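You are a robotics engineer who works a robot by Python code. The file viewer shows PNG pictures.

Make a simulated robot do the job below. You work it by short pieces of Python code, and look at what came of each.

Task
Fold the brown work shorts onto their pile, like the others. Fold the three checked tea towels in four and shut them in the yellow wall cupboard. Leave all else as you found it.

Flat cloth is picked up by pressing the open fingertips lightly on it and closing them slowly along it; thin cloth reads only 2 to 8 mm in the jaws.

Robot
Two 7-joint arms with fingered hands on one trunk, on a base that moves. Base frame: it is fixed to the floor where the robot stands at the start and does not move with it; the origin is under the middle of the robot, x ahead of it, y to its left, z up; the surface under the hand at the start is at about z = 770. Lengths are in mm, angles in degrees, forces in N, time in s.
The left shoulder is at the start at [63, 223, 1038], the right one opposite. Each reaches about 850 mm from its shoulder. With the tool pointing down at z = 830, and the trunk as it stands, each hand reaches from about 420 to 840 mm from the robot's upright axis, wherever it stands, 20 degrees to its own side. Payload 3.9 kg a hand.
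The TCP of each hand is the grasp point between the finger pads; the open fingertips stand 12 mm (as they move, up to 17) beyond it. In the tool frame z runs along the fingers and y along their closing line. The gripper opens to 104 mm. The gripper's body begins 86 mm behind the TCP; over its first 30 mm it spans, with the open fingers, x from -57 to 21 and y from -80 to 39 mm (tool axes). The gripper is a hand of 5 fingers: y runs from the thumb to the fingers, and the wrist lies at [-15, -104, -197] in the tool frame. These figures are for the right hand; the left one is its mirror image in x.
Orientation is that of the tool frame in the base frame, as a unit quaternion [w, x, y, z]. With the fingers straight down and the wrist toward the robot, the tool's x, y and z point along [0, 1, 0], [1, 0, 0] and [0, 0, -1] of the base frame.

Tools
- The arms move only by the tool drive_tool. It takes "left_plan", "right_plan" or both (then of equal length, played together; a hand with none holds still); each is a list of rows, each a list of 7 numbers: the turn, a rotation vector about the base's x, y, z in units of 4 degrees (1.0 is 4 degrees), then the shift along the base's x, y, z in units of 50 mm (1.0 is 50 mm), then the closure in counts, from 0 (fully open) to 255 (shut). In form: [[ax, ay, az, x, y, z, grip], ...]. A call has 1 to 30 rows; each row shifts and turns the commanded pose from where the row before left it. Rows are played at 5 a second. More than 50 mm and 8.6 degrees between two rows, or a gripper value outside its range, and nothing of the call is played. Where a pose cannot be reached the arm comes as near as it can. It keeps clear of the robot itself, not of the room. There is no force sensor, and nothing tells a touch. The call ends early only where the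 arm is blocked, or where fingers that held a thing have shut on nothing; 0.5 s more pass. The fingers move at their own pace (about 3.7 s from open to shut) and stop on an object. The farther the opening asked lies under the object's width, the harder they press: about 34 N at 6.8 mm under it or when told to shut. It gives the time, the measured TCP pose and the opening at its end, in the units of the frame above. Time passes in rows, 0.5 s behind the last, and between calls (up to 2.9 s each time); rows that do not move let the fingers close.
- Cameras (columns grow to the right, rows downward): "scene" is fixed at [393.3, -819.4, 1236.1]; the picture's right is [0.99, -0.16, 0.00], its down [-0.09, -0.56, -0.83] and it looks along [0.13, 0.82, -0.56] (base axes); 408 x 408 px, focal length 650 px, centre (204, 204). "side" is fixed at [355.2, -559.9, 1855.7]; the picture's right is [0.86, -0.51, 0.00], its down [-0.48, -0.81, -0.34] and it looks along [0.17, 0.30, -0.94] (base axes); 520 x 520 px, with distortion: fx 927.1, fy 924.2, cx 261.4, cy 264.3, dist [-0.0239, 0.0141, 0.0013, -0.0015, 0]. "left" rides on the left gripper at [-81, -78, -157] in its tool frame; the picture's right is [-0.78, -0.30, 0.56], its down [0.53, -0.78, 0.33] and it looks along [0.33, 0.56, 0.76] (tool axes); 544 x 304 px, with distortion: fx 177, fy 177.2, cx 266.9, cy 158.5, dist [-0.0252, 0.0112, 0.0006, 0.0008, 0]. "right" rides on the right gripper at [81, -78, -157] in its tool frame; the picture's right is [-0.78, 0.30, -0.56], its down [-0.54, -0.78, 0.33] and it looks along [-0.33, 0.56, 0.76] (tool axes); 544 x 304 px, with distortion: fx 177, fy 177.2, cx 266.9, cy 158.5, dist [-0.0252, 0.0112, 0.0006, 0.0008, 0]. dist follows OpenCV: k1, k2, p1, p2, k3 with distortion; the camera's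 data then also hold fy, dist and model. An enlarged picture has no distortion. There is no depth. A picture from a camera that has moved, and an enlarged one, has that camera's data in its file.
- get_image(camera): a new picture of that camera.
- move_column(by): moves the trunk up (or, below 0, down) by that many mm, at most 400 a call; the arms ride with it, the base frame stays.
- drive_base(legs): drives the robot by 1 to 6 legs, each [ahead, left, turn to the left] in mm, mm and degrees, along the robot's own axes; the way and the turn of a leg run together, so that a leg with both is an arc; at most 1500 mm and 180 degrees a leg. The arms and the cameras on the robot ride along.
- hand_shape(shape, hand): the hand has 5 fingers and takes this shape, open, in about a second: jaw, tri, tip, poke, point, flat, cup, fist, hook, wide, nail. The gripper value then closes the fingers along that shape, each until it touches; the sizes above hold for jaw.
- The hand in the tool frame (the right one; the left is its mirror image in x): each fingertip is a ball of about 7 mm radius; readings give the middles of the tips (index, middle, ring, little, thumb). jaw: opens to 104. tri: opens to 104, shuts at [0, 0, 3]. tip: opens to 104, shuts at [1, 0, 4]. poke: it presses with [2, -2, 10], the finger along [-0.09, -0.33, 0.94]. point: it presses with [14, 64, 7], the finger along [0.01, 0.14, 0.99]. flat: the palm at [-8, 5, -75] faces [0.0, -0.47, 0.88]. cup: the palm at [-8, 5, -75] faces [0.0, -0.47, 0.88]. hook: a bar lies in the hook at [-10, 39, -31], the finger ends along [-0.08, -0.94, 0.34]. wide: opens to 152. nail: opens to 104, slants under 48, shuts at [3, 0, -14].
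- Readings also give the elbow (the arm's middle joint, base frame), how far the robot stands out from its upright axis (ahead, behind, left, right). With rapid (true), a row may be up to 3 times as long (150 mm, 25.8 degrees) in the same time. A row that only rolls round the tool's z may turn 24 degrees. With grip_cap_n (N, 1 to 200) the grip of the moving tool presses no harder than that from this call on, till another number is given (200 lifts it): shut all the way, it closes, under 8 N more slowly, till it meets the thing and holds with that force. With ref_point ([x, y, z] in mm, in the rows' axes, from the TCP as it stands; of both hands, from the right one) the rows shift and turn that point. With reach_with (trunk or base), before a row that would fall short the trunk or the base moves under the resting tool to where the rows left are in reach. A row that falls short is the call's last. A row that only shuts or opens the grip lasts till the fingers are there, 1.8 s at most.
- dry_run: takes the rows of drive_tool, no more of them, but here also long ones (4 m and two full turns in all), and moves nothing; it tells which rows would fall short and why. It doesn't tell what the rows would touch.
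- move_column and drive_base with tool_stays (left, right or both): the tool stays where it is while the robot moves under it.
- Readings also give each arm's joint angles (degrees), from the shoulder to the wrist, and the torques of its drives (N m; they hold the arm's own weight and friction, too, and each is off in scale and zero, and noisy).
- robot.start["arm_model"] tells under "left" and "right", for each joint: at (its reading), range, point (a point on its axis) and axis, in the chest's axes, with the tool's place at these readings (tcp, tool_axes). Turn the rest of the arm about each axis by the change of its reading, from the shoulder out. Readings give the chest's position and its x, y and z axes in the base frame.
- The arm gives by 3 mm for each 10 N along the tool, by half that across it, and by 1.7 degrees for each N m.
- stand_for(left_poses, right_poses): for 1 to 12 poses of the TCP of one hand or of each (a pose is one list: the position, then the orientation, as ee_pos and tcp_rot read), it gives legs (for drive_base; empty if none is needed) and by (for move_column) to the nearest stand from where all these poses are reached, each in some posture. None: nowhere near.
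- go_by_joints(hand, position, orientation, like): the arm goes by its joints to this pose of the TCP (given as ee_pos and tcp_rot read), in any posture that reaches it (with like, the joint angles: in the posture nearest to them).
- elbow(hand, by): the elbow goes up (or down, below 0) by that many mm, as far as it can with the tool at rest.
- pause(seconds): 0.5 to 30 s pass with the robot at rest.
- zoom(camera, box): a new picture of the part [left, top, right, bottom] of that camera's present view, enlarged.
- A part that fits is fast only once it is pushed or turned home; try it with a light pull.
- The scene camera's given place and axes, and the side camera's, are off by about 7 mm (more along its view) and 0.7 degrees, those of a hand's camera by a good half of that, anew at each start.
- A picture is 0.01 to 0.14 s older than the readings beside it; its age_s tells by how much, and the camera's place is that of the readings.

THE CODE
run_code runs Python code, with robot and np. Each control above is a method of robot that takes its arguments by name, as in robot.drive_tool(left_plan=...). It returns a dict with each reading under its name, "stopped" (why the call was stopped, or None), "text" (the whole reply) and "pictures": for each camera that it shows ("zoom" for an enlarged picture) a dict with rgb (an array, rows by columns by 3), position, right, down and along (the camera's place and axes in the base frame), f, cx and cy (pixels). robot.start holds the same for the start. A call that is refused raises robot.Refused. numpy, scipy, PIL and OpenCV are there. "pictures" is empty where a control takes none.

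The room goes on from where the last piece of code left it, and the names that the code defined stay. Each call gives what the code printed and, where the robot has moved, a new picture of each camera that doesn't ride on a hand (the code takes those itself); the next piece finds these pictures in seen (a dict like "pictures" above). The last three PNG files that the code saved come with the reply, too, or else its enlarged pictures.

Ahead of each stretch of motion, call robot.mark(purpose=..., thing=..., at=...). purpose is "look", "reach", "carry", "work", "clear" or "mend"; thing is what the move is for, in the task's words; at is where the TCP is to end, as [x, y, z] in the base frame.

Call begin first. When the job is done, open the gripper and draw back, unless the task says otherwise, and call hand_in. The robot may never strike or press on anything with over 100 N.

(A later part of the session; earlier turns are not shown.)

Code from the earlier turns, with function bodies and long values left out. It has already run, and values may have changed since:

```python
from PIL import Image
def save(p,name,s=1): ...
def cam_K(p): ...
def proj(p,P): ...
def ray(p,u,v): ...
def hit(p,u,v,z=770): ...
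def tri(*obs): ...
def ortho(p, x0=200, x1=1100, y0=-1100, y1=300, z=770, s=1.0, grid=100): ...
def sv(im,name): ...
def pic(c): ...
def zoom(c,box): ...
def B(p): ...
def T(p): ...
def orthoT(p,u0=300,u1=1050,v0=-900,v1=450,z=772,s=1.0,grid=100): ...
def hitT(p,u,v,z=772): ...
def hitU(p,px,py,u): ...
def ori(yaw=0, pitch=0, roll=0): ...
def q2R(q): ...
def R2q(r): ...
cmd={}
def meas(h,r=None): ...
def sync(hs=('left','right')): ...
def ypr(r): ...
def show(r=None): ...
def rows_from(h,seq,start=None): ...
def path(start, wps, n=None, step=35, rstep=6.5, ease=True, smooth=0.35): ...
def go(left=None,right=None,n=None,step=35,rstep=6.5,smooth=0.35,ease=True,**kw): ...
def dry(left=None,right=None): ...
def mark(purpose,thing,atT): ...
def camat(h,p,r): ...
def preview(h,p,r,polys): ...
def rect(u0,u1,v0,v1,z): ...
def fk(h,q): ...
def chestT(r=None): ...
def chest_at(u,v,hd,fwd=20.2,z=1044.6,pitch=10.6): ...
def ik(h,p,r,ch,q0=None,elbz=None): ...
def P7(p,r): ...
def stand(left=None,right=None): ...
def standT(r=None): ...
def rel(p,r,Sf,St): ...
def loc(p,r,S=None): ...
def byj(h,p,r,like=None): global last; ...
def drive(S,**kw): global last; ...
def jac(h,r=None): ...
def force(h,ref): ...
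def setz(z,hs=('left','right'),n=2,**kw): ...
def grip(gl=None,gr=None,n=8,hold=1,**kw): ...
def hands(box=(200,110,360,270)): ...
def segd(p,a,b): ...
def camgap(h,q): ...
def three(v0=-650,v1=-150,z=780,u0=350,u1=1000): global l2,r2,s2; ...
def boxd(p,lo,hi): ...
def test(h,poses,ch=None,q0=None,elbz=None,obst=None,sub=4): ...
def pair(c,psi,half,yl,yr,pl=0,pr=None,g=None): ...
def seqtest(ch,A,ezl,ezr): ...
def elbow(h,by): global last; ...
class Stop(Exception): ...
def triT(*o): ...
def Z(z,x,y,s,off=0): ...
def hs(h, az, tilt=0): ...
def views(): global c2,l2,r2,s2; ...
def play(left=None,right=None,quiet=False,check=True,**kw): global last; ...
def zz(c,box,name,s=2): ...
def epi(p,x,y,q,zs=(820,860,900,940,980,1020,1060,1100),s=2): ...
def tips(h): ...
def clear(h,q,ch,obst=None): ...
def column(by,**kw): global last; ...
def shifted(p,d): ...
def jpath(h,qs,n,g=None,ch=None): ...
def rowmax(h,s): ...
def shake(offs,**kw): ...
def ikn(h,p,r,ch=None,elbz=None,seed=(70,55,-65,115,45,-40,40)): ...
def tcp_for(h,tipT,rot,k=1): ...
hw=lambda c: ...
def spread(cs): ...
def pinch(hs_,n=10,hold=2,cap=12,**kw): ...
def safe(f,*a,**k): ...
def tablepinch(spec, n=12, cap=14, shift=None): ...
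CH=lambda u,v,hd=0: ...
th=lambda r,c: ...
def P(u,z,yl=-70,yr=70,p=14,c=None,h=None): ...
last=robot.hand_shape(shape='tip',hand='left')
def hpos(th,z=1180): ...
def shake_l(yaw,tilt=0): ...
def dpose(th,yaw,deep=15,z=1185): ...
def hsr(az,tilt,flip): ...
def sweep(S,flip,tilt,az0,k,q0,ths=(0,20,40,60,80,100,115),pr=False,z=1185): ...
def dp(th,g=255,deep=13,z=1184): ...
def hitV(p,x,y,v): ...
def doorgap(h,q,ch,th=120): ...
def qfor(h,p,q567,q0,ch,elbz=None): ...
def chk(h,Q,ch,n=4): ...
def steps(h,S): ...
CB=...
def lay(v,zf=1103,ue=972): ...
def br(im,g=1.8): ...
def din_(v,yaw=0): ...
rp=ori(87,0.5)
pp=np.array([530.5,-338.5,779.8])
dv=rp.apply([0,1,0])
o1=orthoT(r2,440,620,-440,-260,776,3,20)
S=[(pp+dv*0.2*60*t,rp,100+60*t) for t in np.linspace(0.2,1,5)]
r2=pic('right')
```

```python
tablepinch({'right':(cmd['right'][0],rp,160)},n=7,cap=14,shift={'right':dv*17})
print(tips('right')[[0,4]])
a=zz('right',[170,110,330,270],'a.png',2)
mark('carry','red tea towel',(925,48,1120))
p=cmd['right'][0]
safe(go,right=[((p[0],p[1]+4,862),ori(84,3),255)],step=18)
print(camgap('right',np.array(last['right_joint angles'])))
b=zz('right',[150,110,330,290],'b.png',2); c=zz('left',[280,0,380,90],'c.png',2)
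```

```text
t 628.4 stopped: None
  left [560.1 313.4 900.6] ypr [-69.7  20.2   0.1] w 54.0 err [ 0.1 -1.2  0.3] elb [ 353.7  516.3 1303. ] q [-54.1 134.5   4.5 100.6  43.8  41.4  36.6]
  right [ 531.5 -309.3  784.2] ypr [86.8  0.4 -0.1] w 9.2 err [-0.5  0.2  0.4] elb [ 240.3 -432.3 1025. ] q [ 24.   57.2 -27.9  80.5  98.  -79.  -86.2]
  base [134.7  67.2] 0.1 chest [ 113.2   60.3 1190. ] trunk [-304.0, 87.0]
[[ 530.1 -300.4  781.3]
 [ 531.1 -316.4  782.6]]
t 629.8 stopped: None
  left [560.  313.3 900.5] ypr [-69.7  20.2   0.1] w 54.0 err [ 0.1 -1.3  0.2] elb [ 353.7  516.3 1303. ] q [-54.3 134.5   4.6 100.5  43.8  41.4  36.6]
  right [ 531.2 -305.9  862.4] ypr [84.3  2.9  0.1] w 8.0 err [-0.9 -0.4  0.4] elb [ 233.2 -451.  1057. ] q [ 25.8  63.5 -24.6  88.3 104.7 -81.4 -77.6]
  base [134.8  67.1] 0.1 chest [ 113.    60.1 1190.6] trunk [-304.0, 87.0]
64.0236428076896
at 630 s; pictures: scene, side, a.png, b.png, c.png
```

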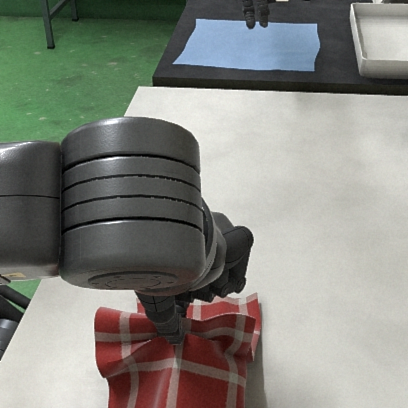

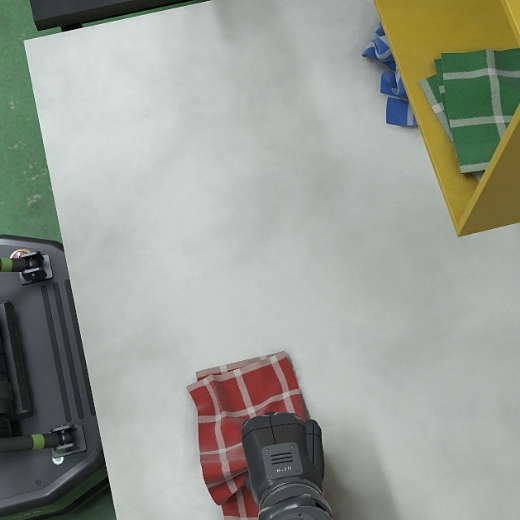

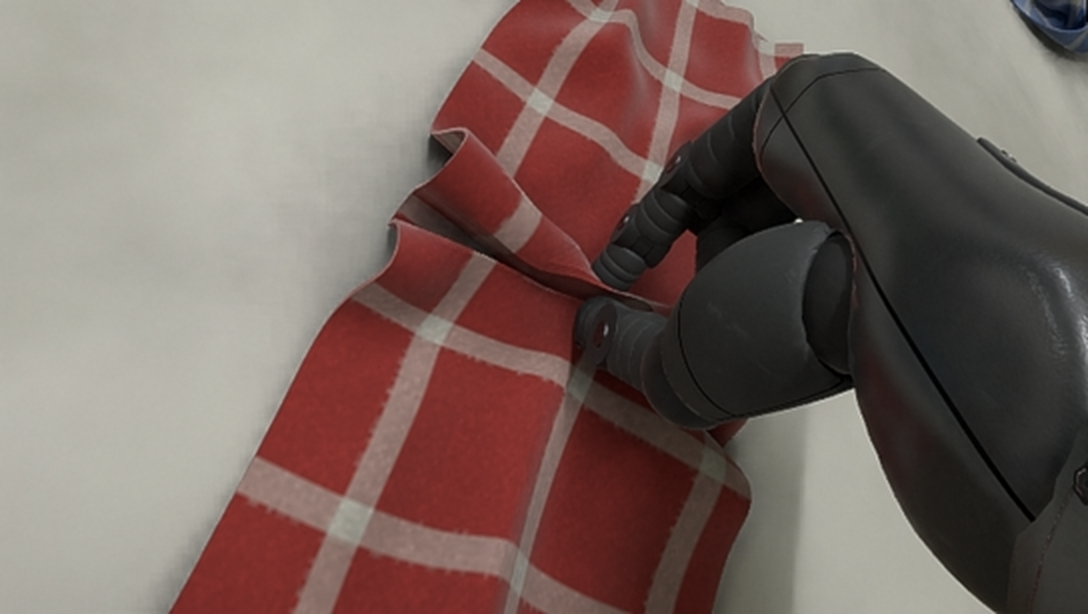

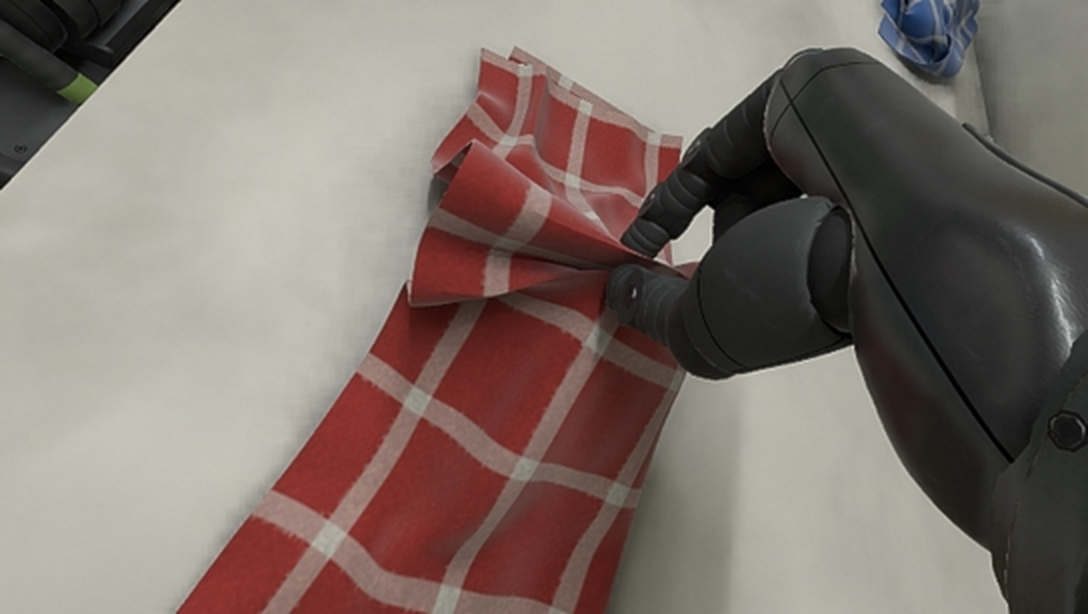

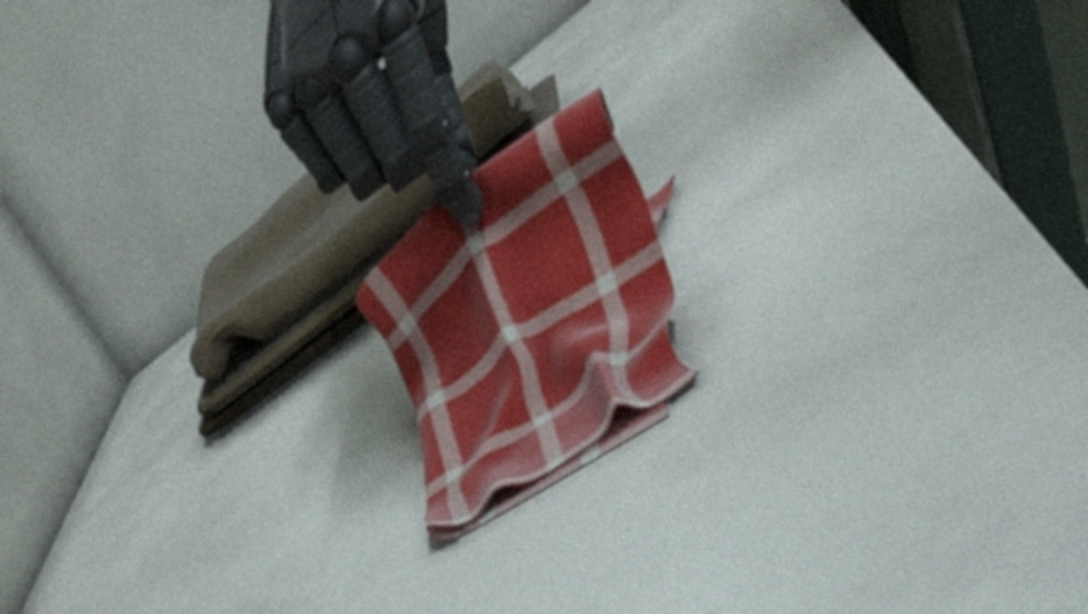

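```python
safe(go,right=[((533,-285,925),ori(72,5),255)],step=18)
b=zz('right',[130,110,330,304],'a.png',2); c=zz('left',[280,0,380,90],'b.png',2); d_=zz('scene',[40,190,330,408],'c.png',2)
```

```text
t 631.4 stopped: None
  left [560.  313.4 900.5] ypr [-69.7  20.2   0.1] w 54.0 err [ 0.  -1.2  0.2] elb [ 353.7  516.3 1303. ] q [-54.3 134.5   4.6 100.5  43.8  41.4  36.6]
  right [ 532.4 -284.9  924.9] ypr [72.1  5.   0.1] w 8.0 err [-0.6  0.1 -0.1] elb [ 214.2 -468.  1086. ] q [ 22.8  69.9 -19.   99.6 107.6 -73.4 -59.8]
  base [134.8  67.1] 0.1 chest [ 112.9   60.2 1190.6] trunk [-304.0, 87.0]
at 632 s; pictures: scene, side, a.png, b.png, c.png
```

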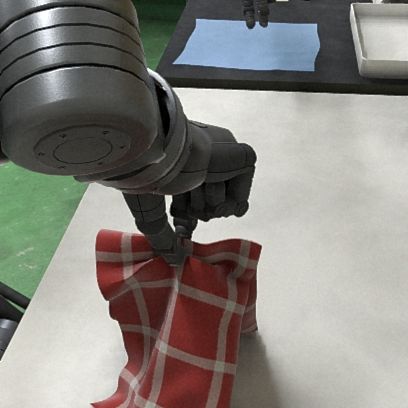

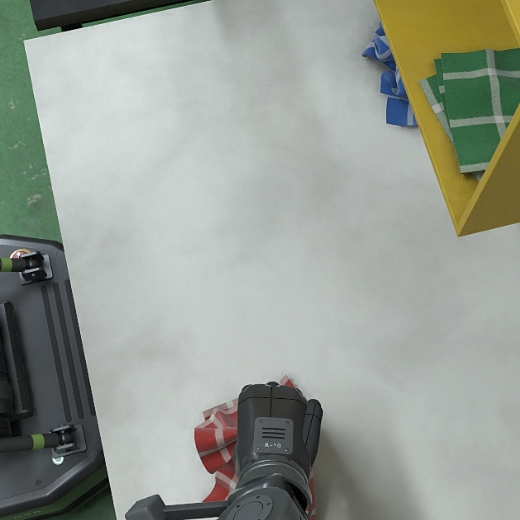

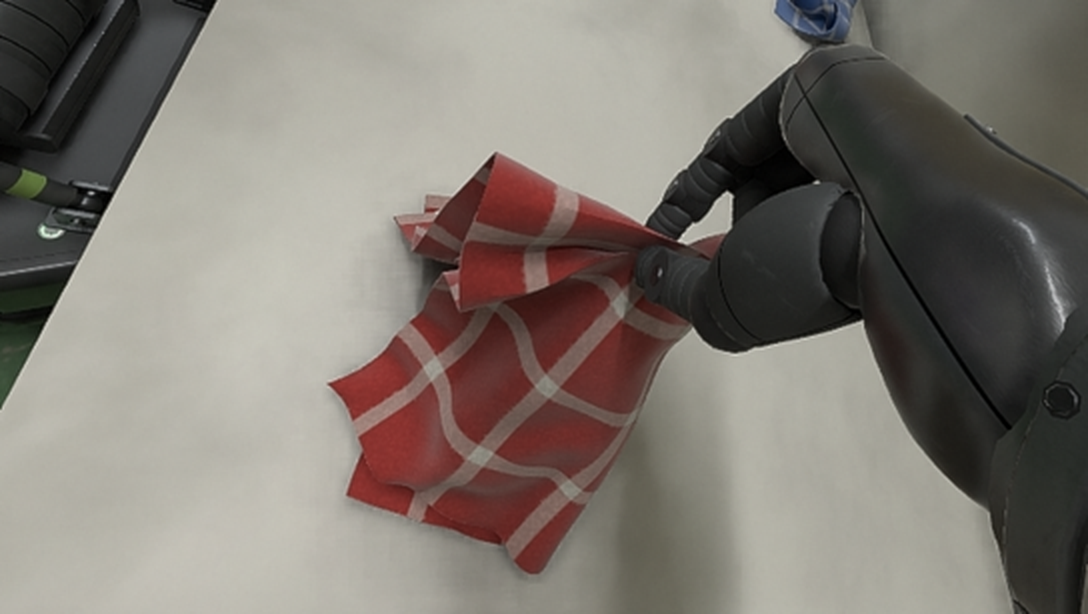

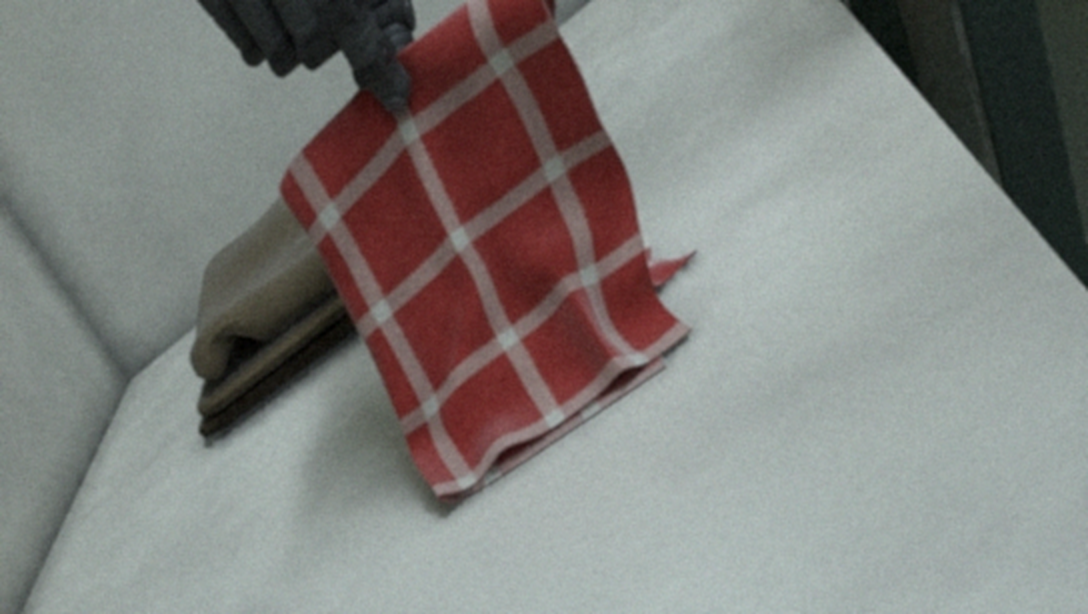

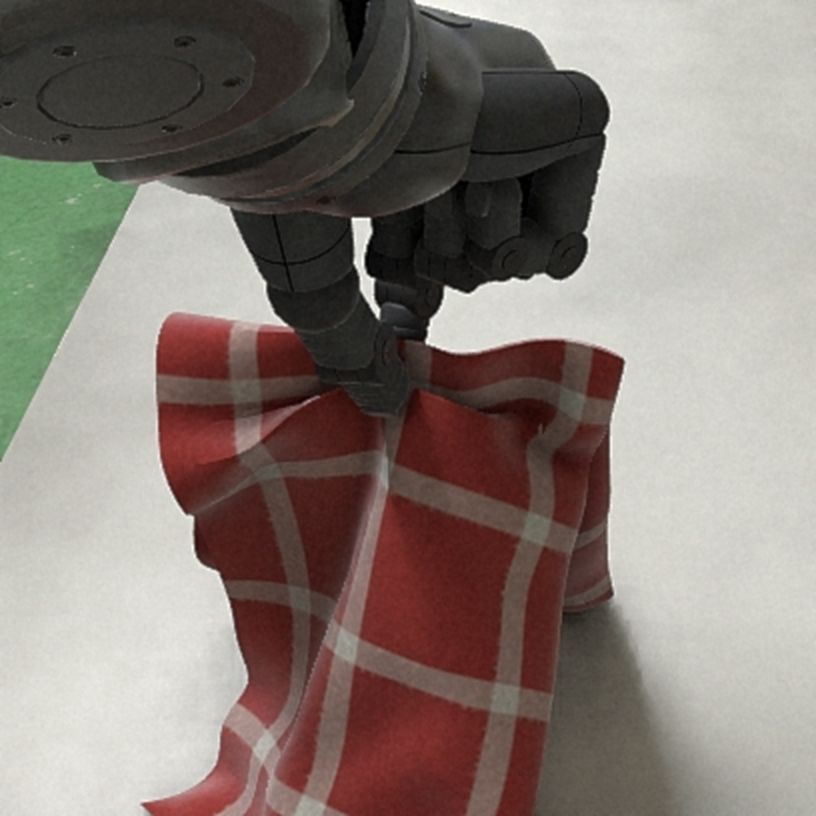

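```python
C=[((555,-220,1000),ori(48,12),255),((640,-30,1115),ori(14,26),255),((672,48,1148),ori(3,29),255)]
D=[((750,48,1140),ori(3,30),255),((830,48,1133),ori(3,32),255),((900,48,1127),ori(3,33),255)]
test('right',C+D,obst=CB)
```

```text
r [ 555. -220. 1000.] e 0.0 q [ 24.  74. -16. 117.  95. -56. -20.] elb [ 208. -474. 1108.] cam 93 cup/table [153 209]
   r [ 640.  -30. 1115.] e 0.0 q [ 59.  29. -39. 125.  27. -92.  43.] elb [ 408. -308. 1047.] cam 107 cup/table [122 169]
   r [ 672.   48. 1148.] e 0.0 q [  70.   12.  -50.  111.   11. -101.   52.] elb [ 458. -212. 1081.] cam 107 cup/table [120 214]
   r [ 750.   48. 1140.] e 0.0 q [ 71.  11. -50.  95.  11. -87.  49.] elb [ 461. -206. 1088.] cam 107 cup/table [ 72 242]
   r [ 830.   48. 1133.] e 0.0 q [ 74.   7. -50.  76.  10. -71.  46.] elb [ 468. -186. 1105.] cam 107 cup/table [ 47 251]
   r [ 900.   48. 1127.] e 0.0 q [ 80.   1. -50.  51.  10. -55.  43.] elb [ 476. -148. 1137.] cam 107 cup/table [ 13 271]
at 632 s; pictures: none, as the robot has not moved
```

```python
S1=path(cmd['right'],C,None,32,6); S2=path((C[-1][0],C[-1][1],255),D,None,20,6)
safe(play,right=S1,quiet=True)
r2=pic('right'); save(r2,'b.png',2)
safe(play,right=S2)
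r2=pic('right'); sv(br(np.array(Image.fromarray(r2['rgb']).resize((1088,608),Image.LANCZOS)),1.5),'a.png')
sv(br(orthoT(r2,740,1010,-100,170,1110,3,20),1.5),'c.png')
```

```text
t 640.1 stopped: None
  left [560.4 314.6 900. ] ypr [-69.7  20.3   0.1] w 54.0 err [ 0.5 -0.1 -0.3] elb [ 353.4  517.3 1303. ] q [-54.  134.5   4.6 100.8  43.9  41.2  36.5]
  right [ 899.6   48.8 1128.2] ypr [ 3.2 32.8 -0. ] w 6.0 err [-0.4  0.8  1.2] elb [ 477.3 -153.7 1139. ] q [ 80.6   1.3 -51.5  52.4  11.8 -55.4  43.6]
  base [134.7  67.1] 0.1 chest [ 114.2   62.5 1190.3] trunk [-304.0, 87.0]
at 640 s; pictures: scene, side, b.png, a.png, c.png
```

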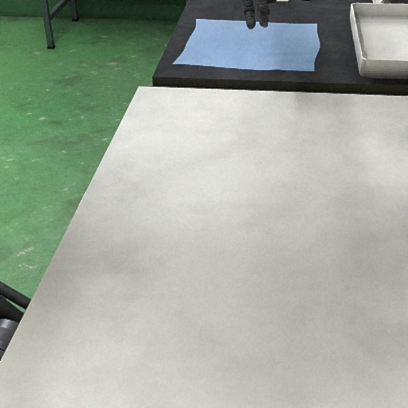

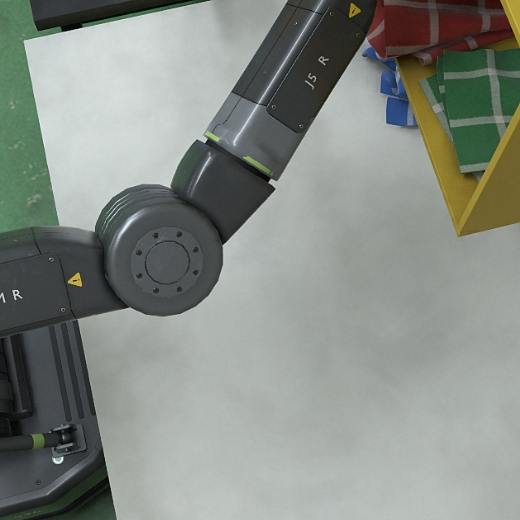

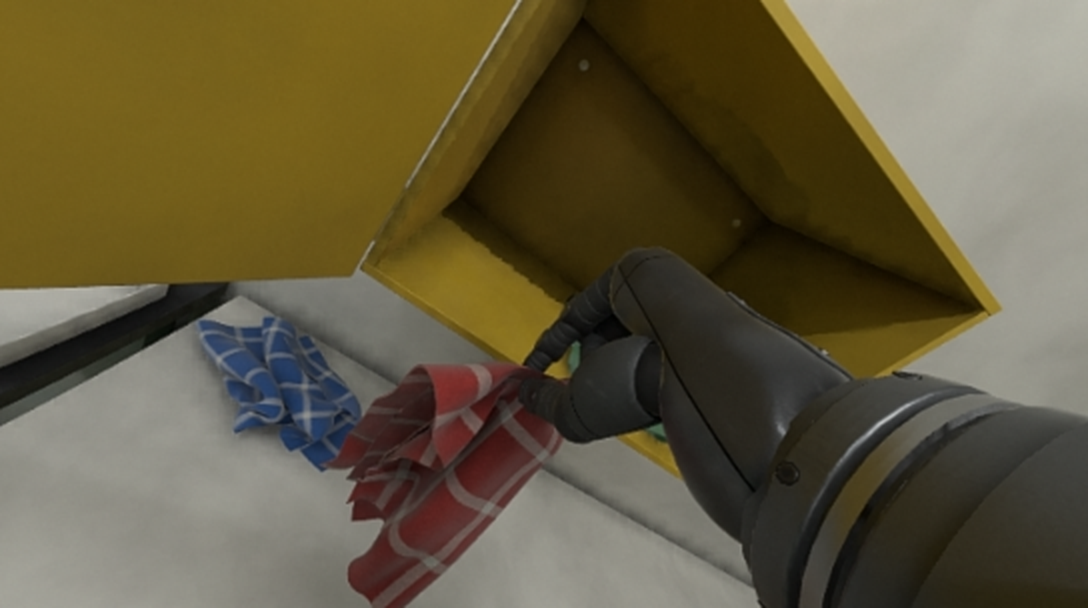

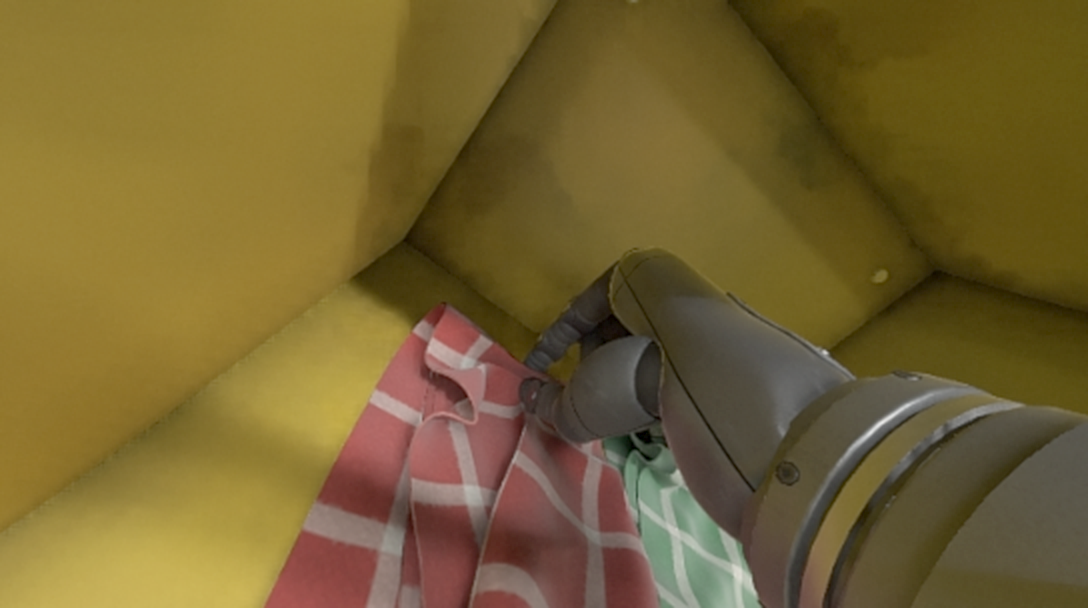

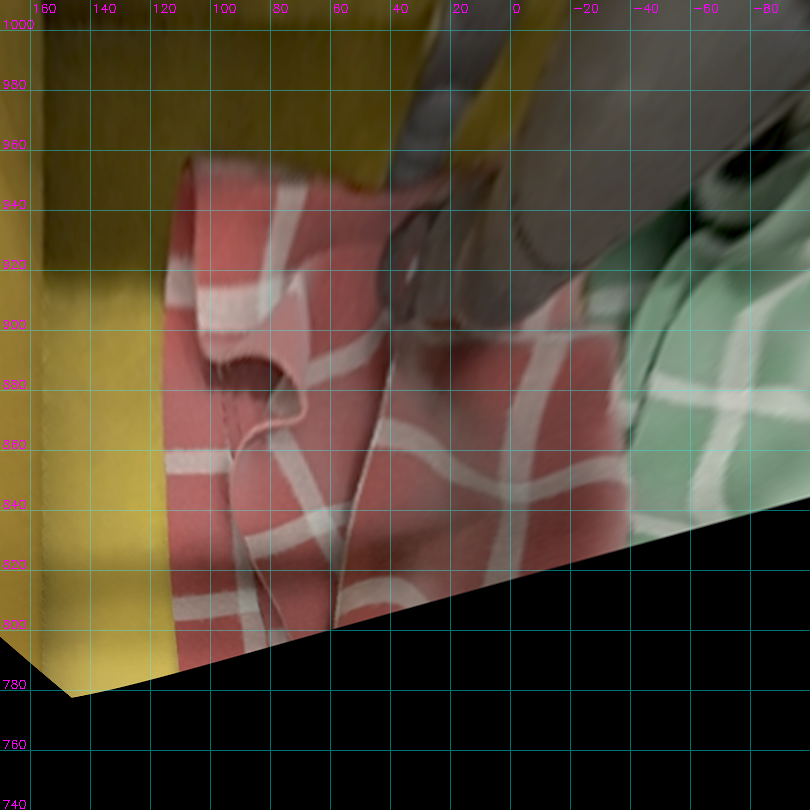

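```python
b=zz('side',[350,0,520,120],'b.png',2)
a=zz('right',[130,140,350,304],'a.png',2); sv(br(np.array(Image.open('a.png')),1.5),'a.png')
c=zz('left',[110,0,220,70],'c.png',2)
```

```text
at 640 s; pictures: b.png, a.png, c.png
```

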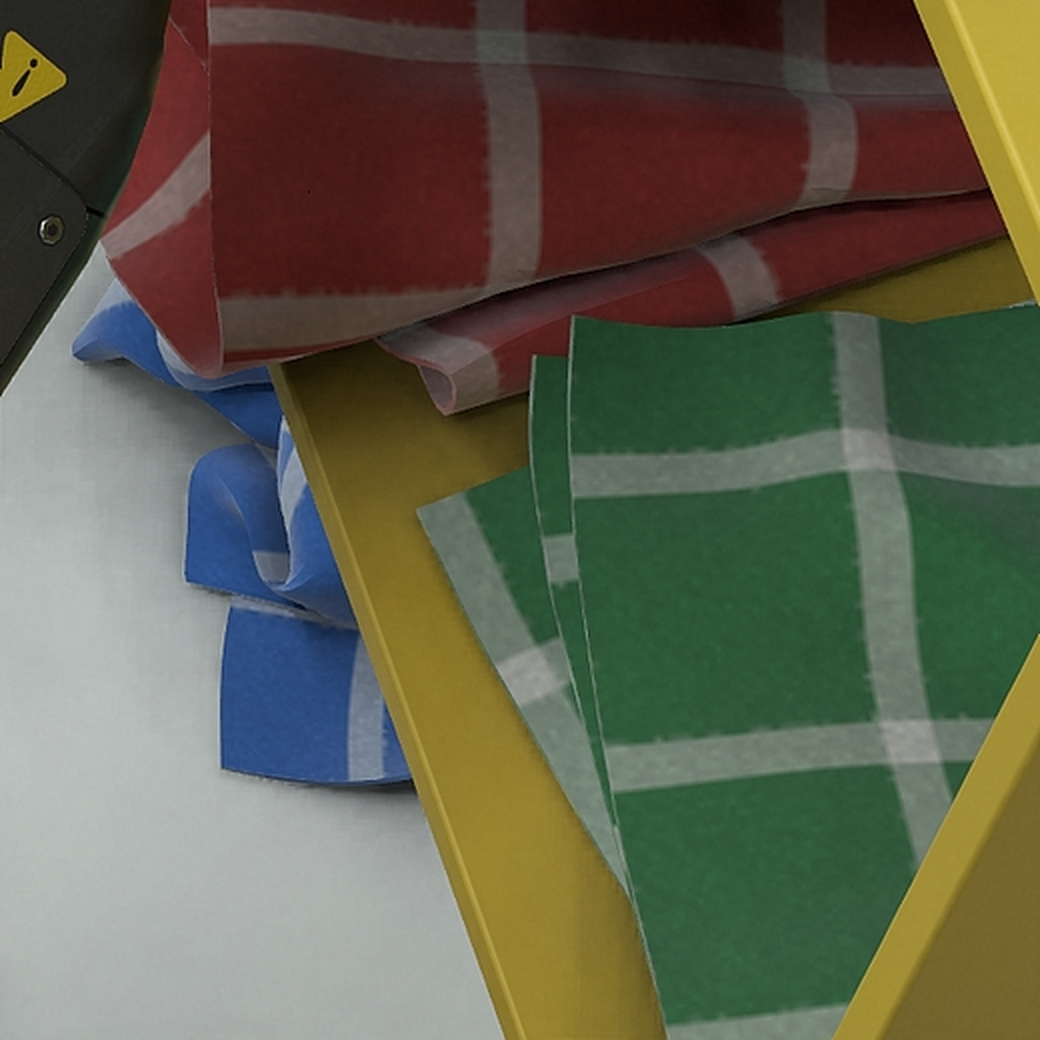

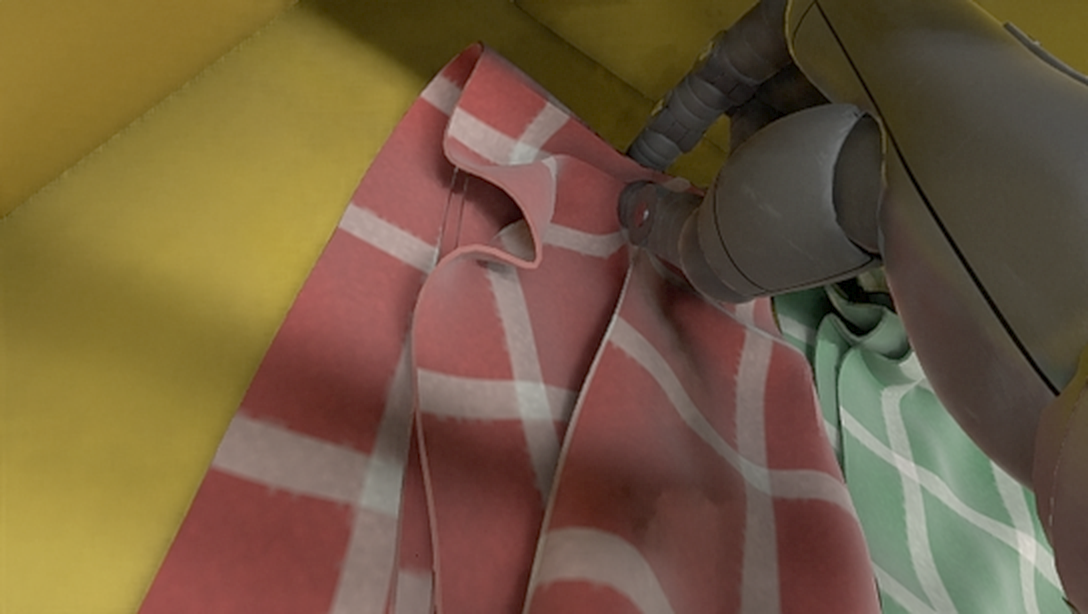

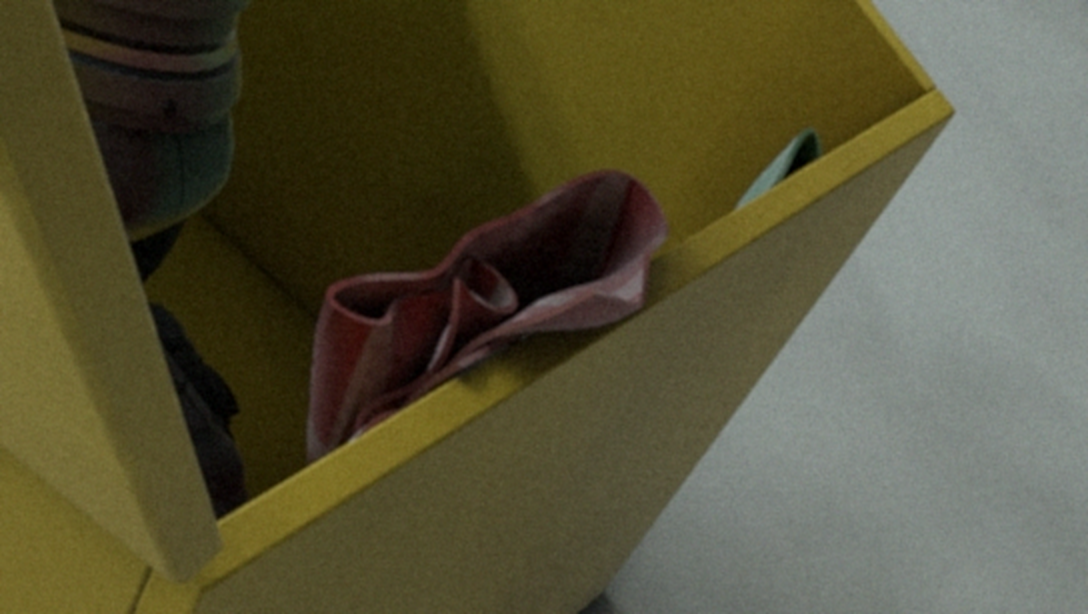

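```python
rr=cmd['right'][1]; p0=cmd['right'][0].copy(); yv=rr.apply([0,1,0])
mark('clear','red tea towel',(760,40,1180))
S=[(p0+yv*18*t+[0,0,3*t],rr,240-95*t) for t in np.linspace(0.2,1,5)]
S+=[S[-1]]+path(S[-1],[((905,48,1168),ori(3,35),145),((800,44,1185),ori(3,40),145),((740,40,1190),ori(3,40),145)],8)
safe(play,right=S)
r2=pic('right'); a=zz('right',[130,110,350,304],'a.png',2); sv(br(np.array(Image.open('a.png')),1.5),'a.png')
b=zz('side',[350,0,520,120],'b.png',2); c=zz('left',[110,0,220,70],'c.png',2)
```

```text
t 643.9 stopped: None
  left [560.6 314.5 900. ] ypr [-69.7  20.3   0.1] w 54.0 err [ 0.7 -0.1 -0.3] elb [ 353.4  517.3 1303. ] q [-54.  134.5   4.5 100.8  43.8  41.3  36.5]
  right [ 739.7   40.2 1190.4] ypr [ 3.3 39.8  0.1] w 44.8 err [-0.3  0.2  0.4] elb [ 463.  -226.5 1103. ] q [ 73.8  14.2 -51.5 102.4   6.9 -85.9  52. ]
  base [134.8  67.1] 0.1 chest [ 114.4   62.1 1190.2] trunk [-304.0, 87.0]
at 644 s; pictures: scene, side, a.png, b.png, c.png
```

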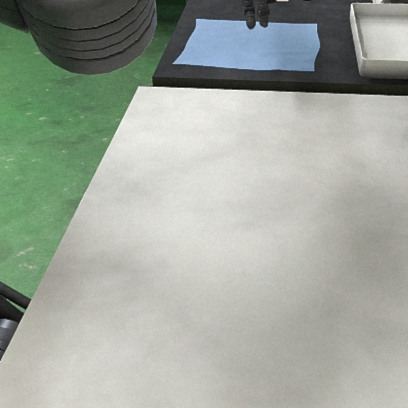

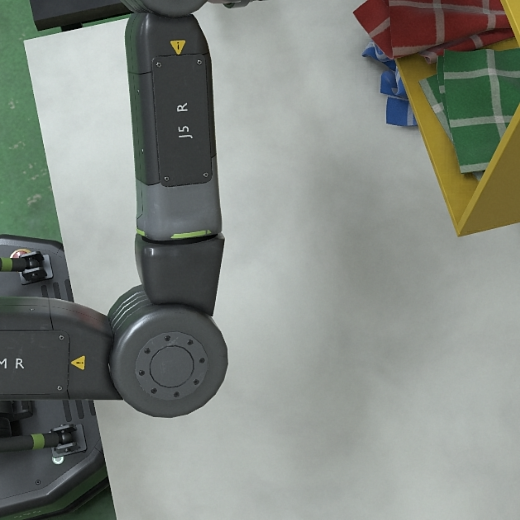

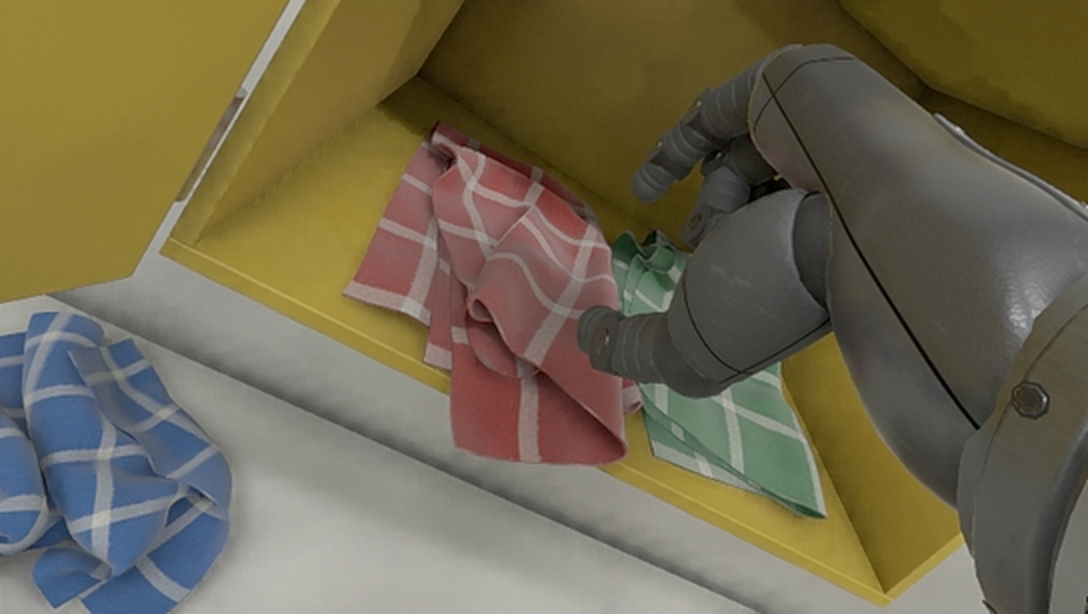

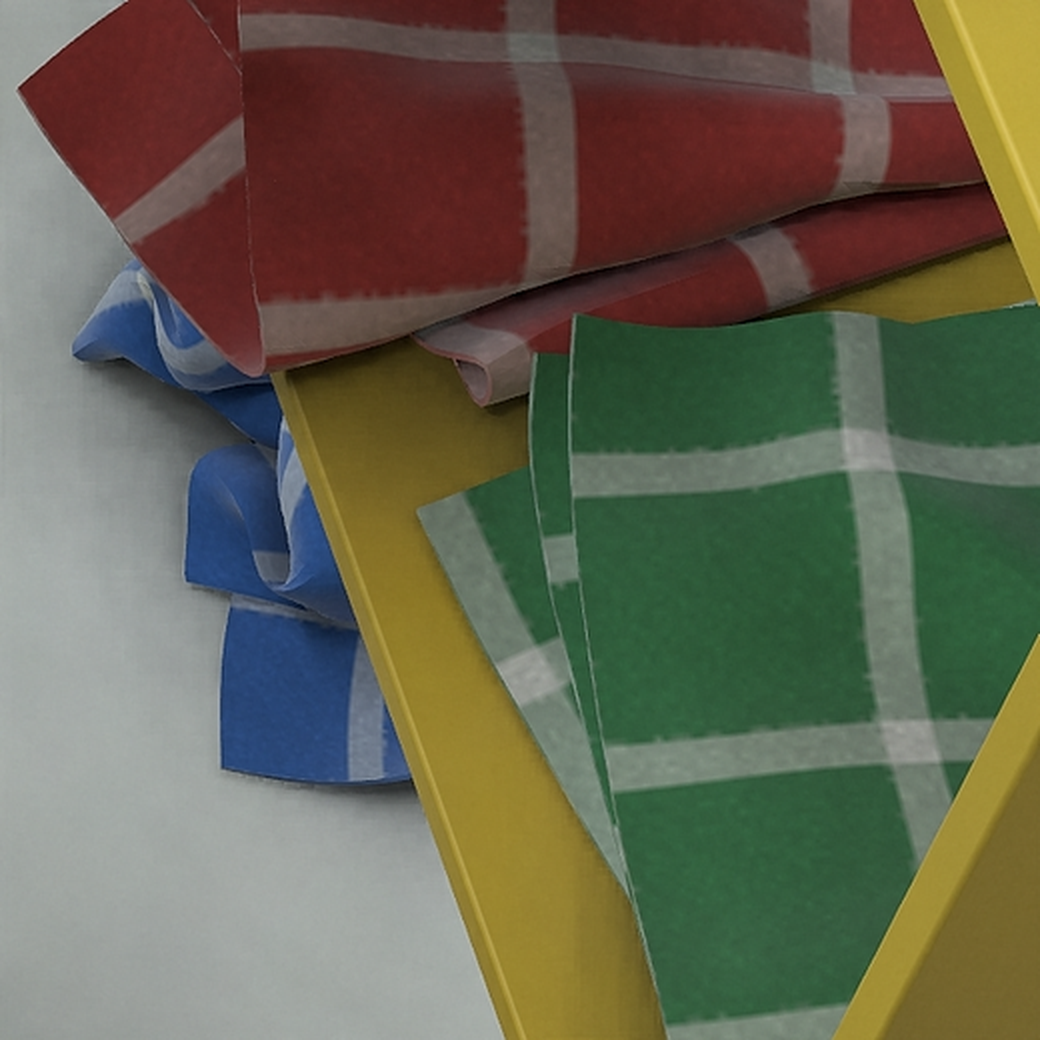

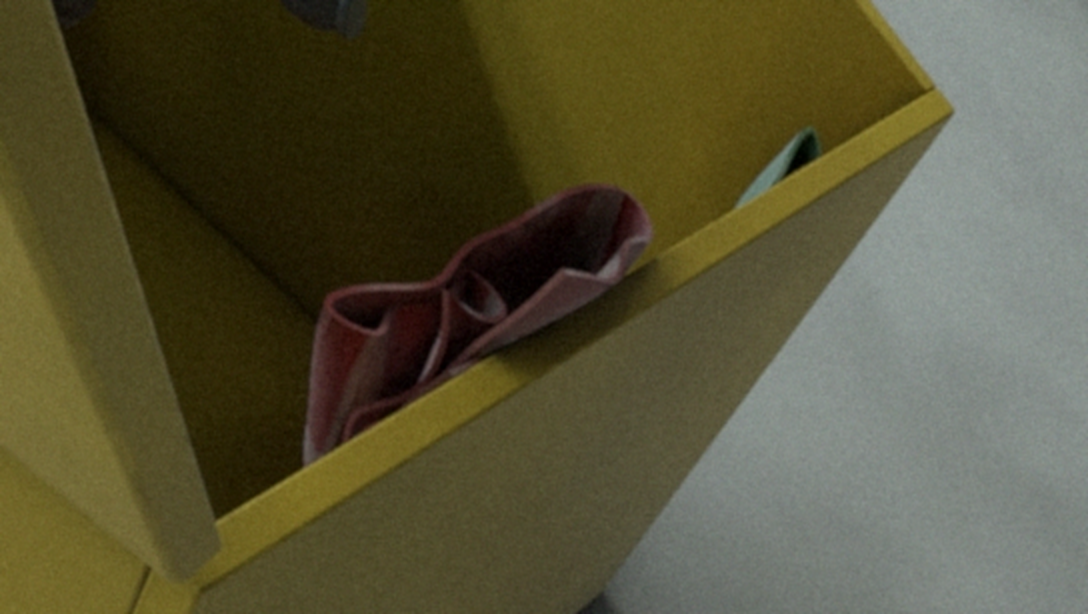

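```python
print('C1',triT((b,18/2,90/2),(a,455/2,446/2)))
print('stripe at end',triT((b,122/2,228/2),(a,529/2,462/2)))
print('fold end',triT((b,255/2,372/2),(a,625/2,455/2)))
print('long edge at shelf',hitT(a,450/2,335/2,1112))
print('C2',hitT(a,424/2,362/2,1106),'layer1 corner',hitT(a,342/2,294/2,1104))
sv(br(orthoT(a,680,1000,-60,170,1108,3,20),1.4),'c.png')
a2=zz('right',[175,180,275,280],'a.png',2); sv(br(np.array(Image.open('a.png')),1.5),'a.png')
```

```text
C1 (array([ 714.4,   52.3, 1111.4]), [1.3, 1.3])
stripe at end (array([ 722.5,   23.8, 1110.9]), [0.8, 0.8])
fold end (array([ 732.2,  -11.9, 1122.2]), [1.9, 1.9])
long edge at shelf [ 761.3   66.3 1112. ]
C2 [ 748.9   70.7 1106. ] layer1 corner [ 763.3  109.2 1104. ]
at 644 s; pictures: c.png, a.png
```

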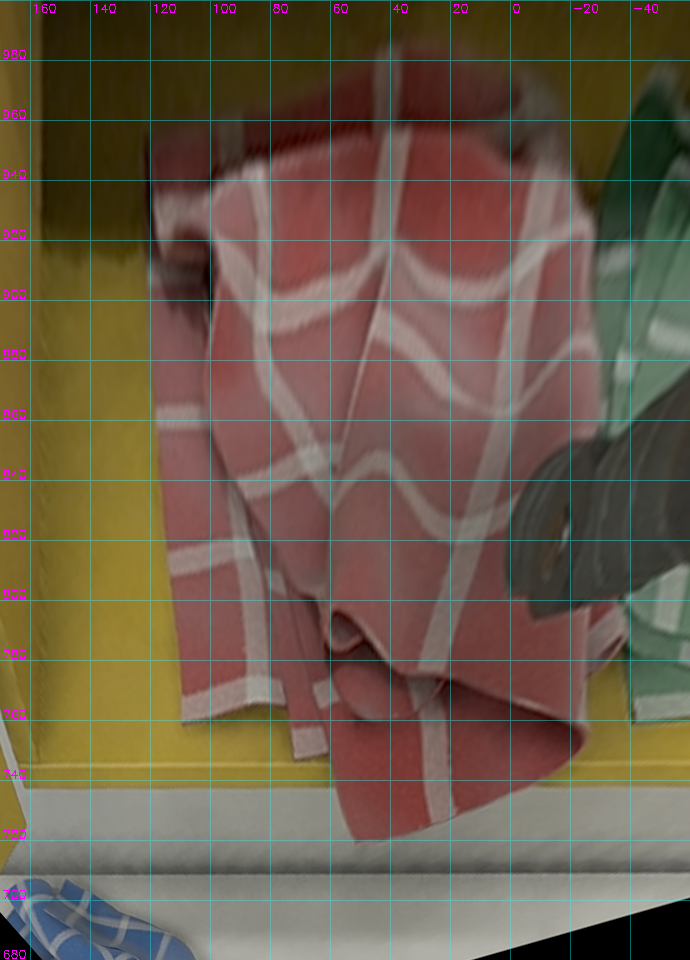

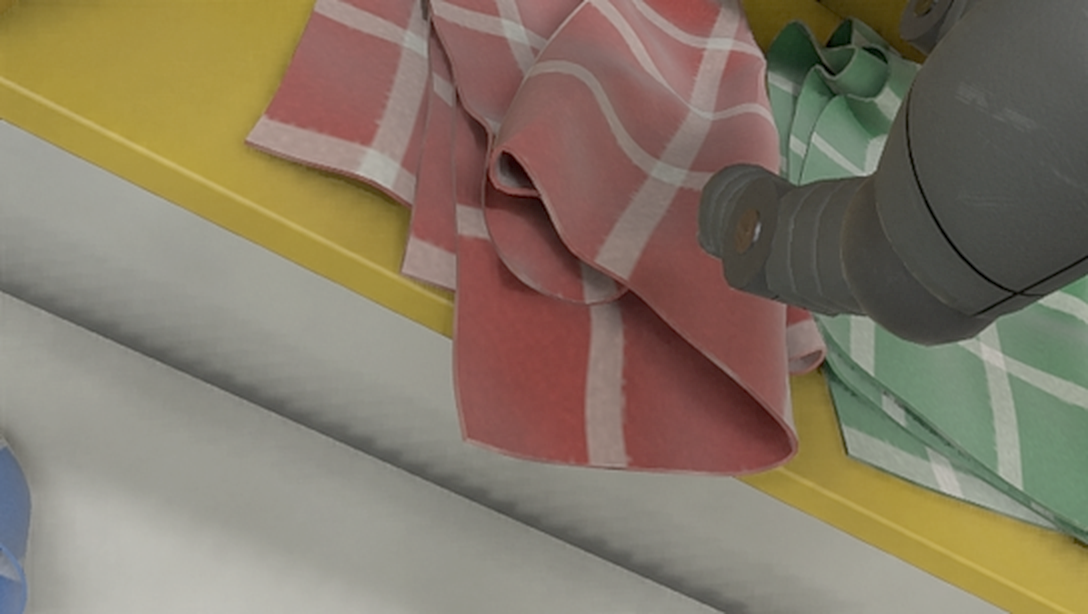

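```python
mark('mend','red tea towel',(727,42,1111))
rc=ori(0,84)
R=[((690,40,1160),ori(1,62),140),((688,42,1116),rc,140),((708,42,1113),rc,140)]
test('right',R,obst=CB)
safe(go,right=R,step=22)
print(tips('right')[[0,4]])
a=zz('right',[200,140,320,240],'a.png',2); b=zz('side',[300,0,440,100],'b.png',2)
```

```text
r [ 690.   40. 1160.] e 0.0 q [ 61.  20. -63. 117. -27. -82.  66.] elb [ 429. -254. 1039.] cam 107 cup/table [ 85 199]
   r [ 688.   42. 1116.] e 0.0 q [ 53.  22. -75. 107. -64. -75.  89.] elb [ 401. -264. 1002.] cam 107 cup/table [ 98 162]
   r [ 708.   42. 1113.] e 0.0 q [ 54.  21. -75. 103. -64. -74.  92.] elb [ 406. -260. 1006.] cam 107 cup/table [ 78 163]
t 646.4 stopped: None
  left [560.4 314.4 900. ] ypr [-69.7  20.3   0.1] w 54.0 err [ 0.5 -0.2 -0.3] elb [ 353.7  516.3 1303. ] q [-54.1 134.5   4.6 100.7  43.8  41.3  36.5]
  right [ 707.3   41.5 1113.6] ypr [ 0.1 84.1 -0. ] w 46.5 err [-0.7 -0.5  0.6] elb [ 403.3 -261.4 1002. ] q [ 53.7  21.  -74.  102.9 -64.7 -72.8  91.4]
  base [134.7  67.1] 0.1 chest [ 113.9   62.  1190.3] trunk [-304.0, 87.0]
[[ 714.5   41.3 1143.6]
 [ 707.7   40.4 1082.2]]
at 646 s; pictures: scene, side, a.png, b.png
```

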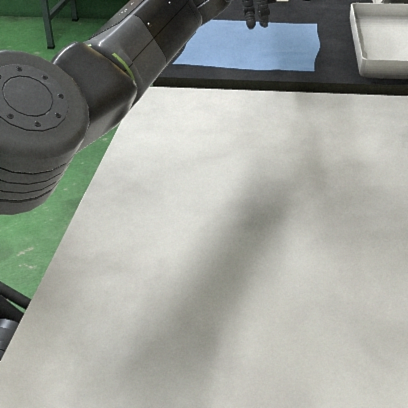

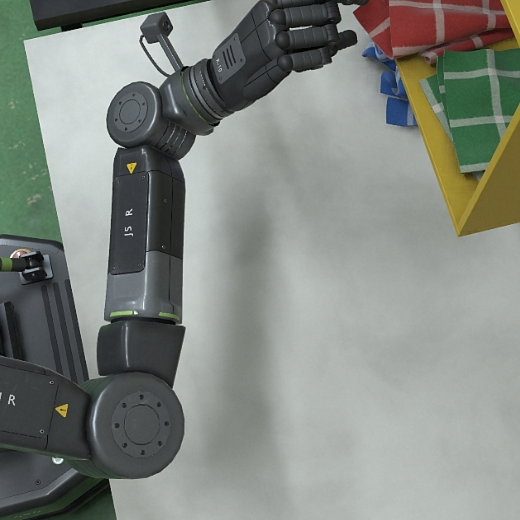

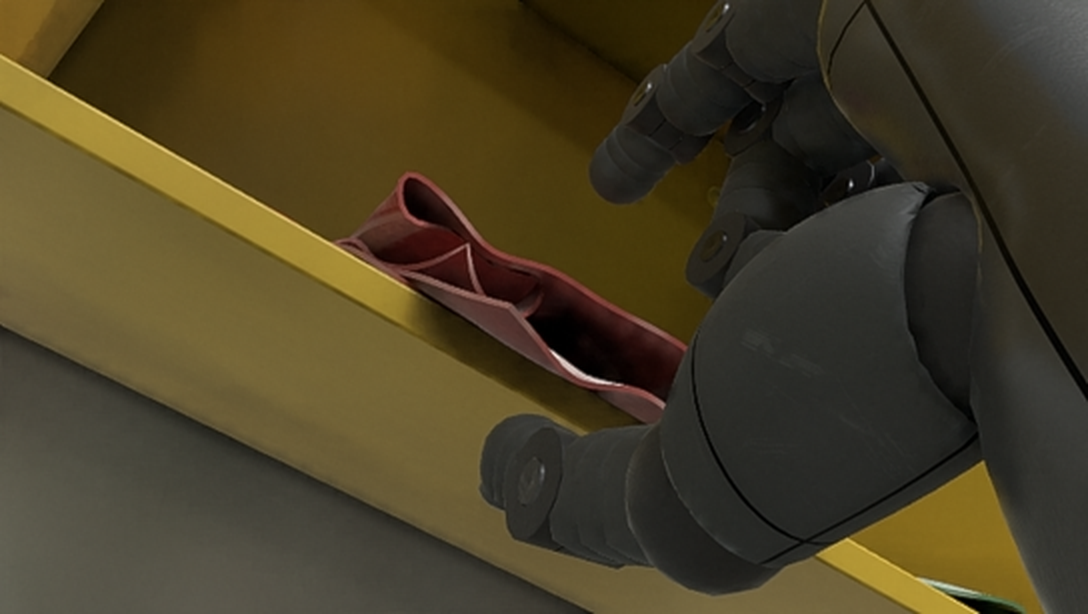

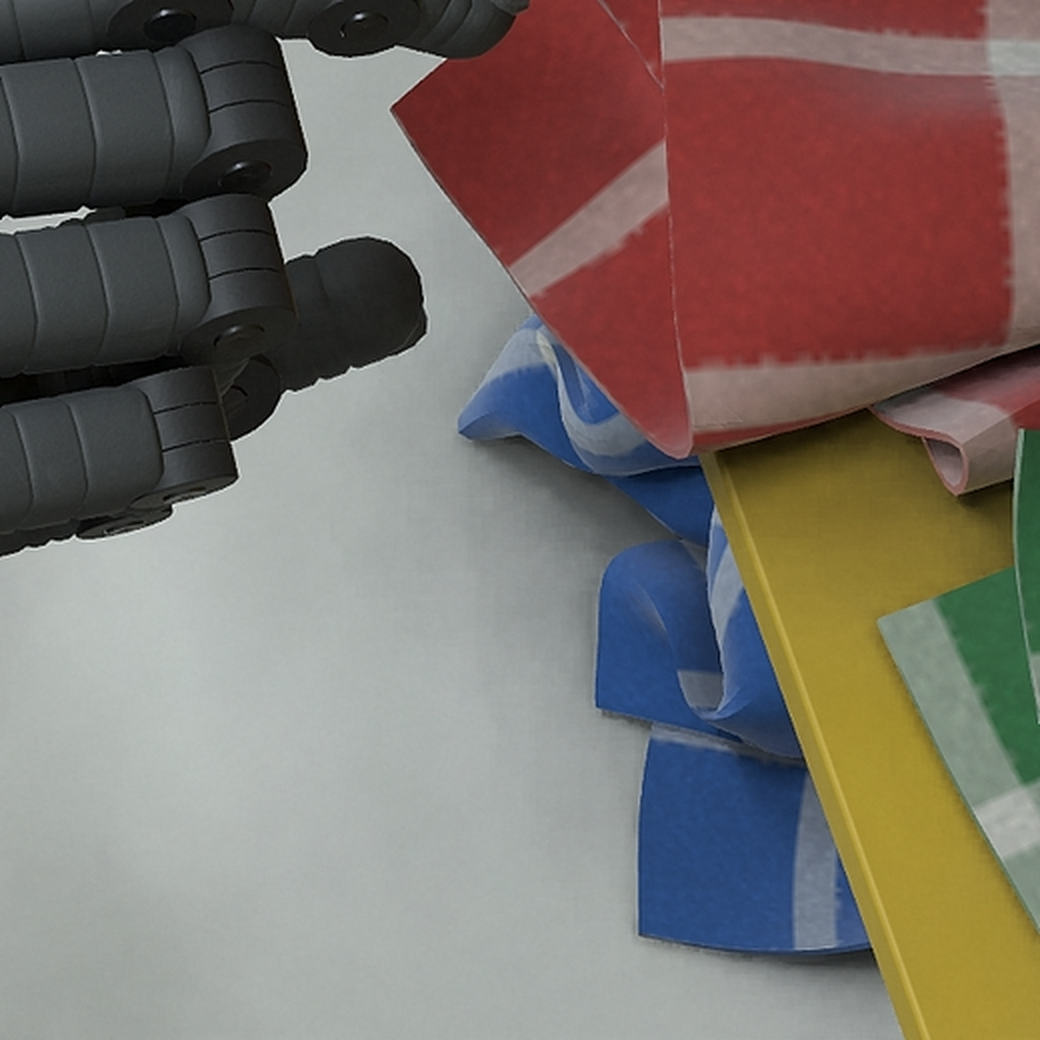

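```python
print(triT((b,662/2,38/2),(a2,612/2,268/2)))
print('C1',triT((b,390/2,108/2),(a,512/2,306/2)))
print(triT((a2,510/2,150/2),(a,410/2,175/2)))
```

```text
(array([ 743.5,   39.7, 1132.8]), [0.9, 0.9])
C1 (array([ 713.2,   51.8, 1110.5]), [0.3, 0.3])
(array([ 754.4,   68.1, 1137.9]), [0.0, 0.0])
at 646 s; pictures: none, as the robot has not moved
```

```python
S=path(cmd['right'],[((728,42.5,1112),rc,195)],4)+[((728,42.5,1112),rc,g) for g in (225,255,255,255)]
safe(play,right=S,grip_cap_n=14)
print(tips('right')[[0,4]])
a=zz('right',[200,140,320,240],'a.png',2); b=zz('side',[300,0,440,100],'b.png',1)
```

```text
t 650.2 stopped: None
  left [560.5 314.5 900. ] ypr [-69.7  20.3   0.1] w 54.0 err [ 0.6 -0.1 -0.3] elb [ 353.7  516.3 1303. ] q [-54.1 134.5   4.6 100.7  43.8  41.3  36.5]
  right [ 727.5   42.3 1112.3] ypr [ 0.1 84.1 -0. ] w 0.0 err [-0.5 -0.2  0.3] elb [ 407.7 -254.9 1005. ] q [ 54.6  19.8 -73.2  98.6 -64.6 -70.7  93.8]
  base [134.8  67.1] 0.1 chest [ 114.    61.9 1190.3] trunk [-304.0, 87.0]
[[ 731.5   45.2 1115.3]
 [ 729.4   44.2 1103.3]]
at 650 s; pictures: scene, side, a.png, b.png
```

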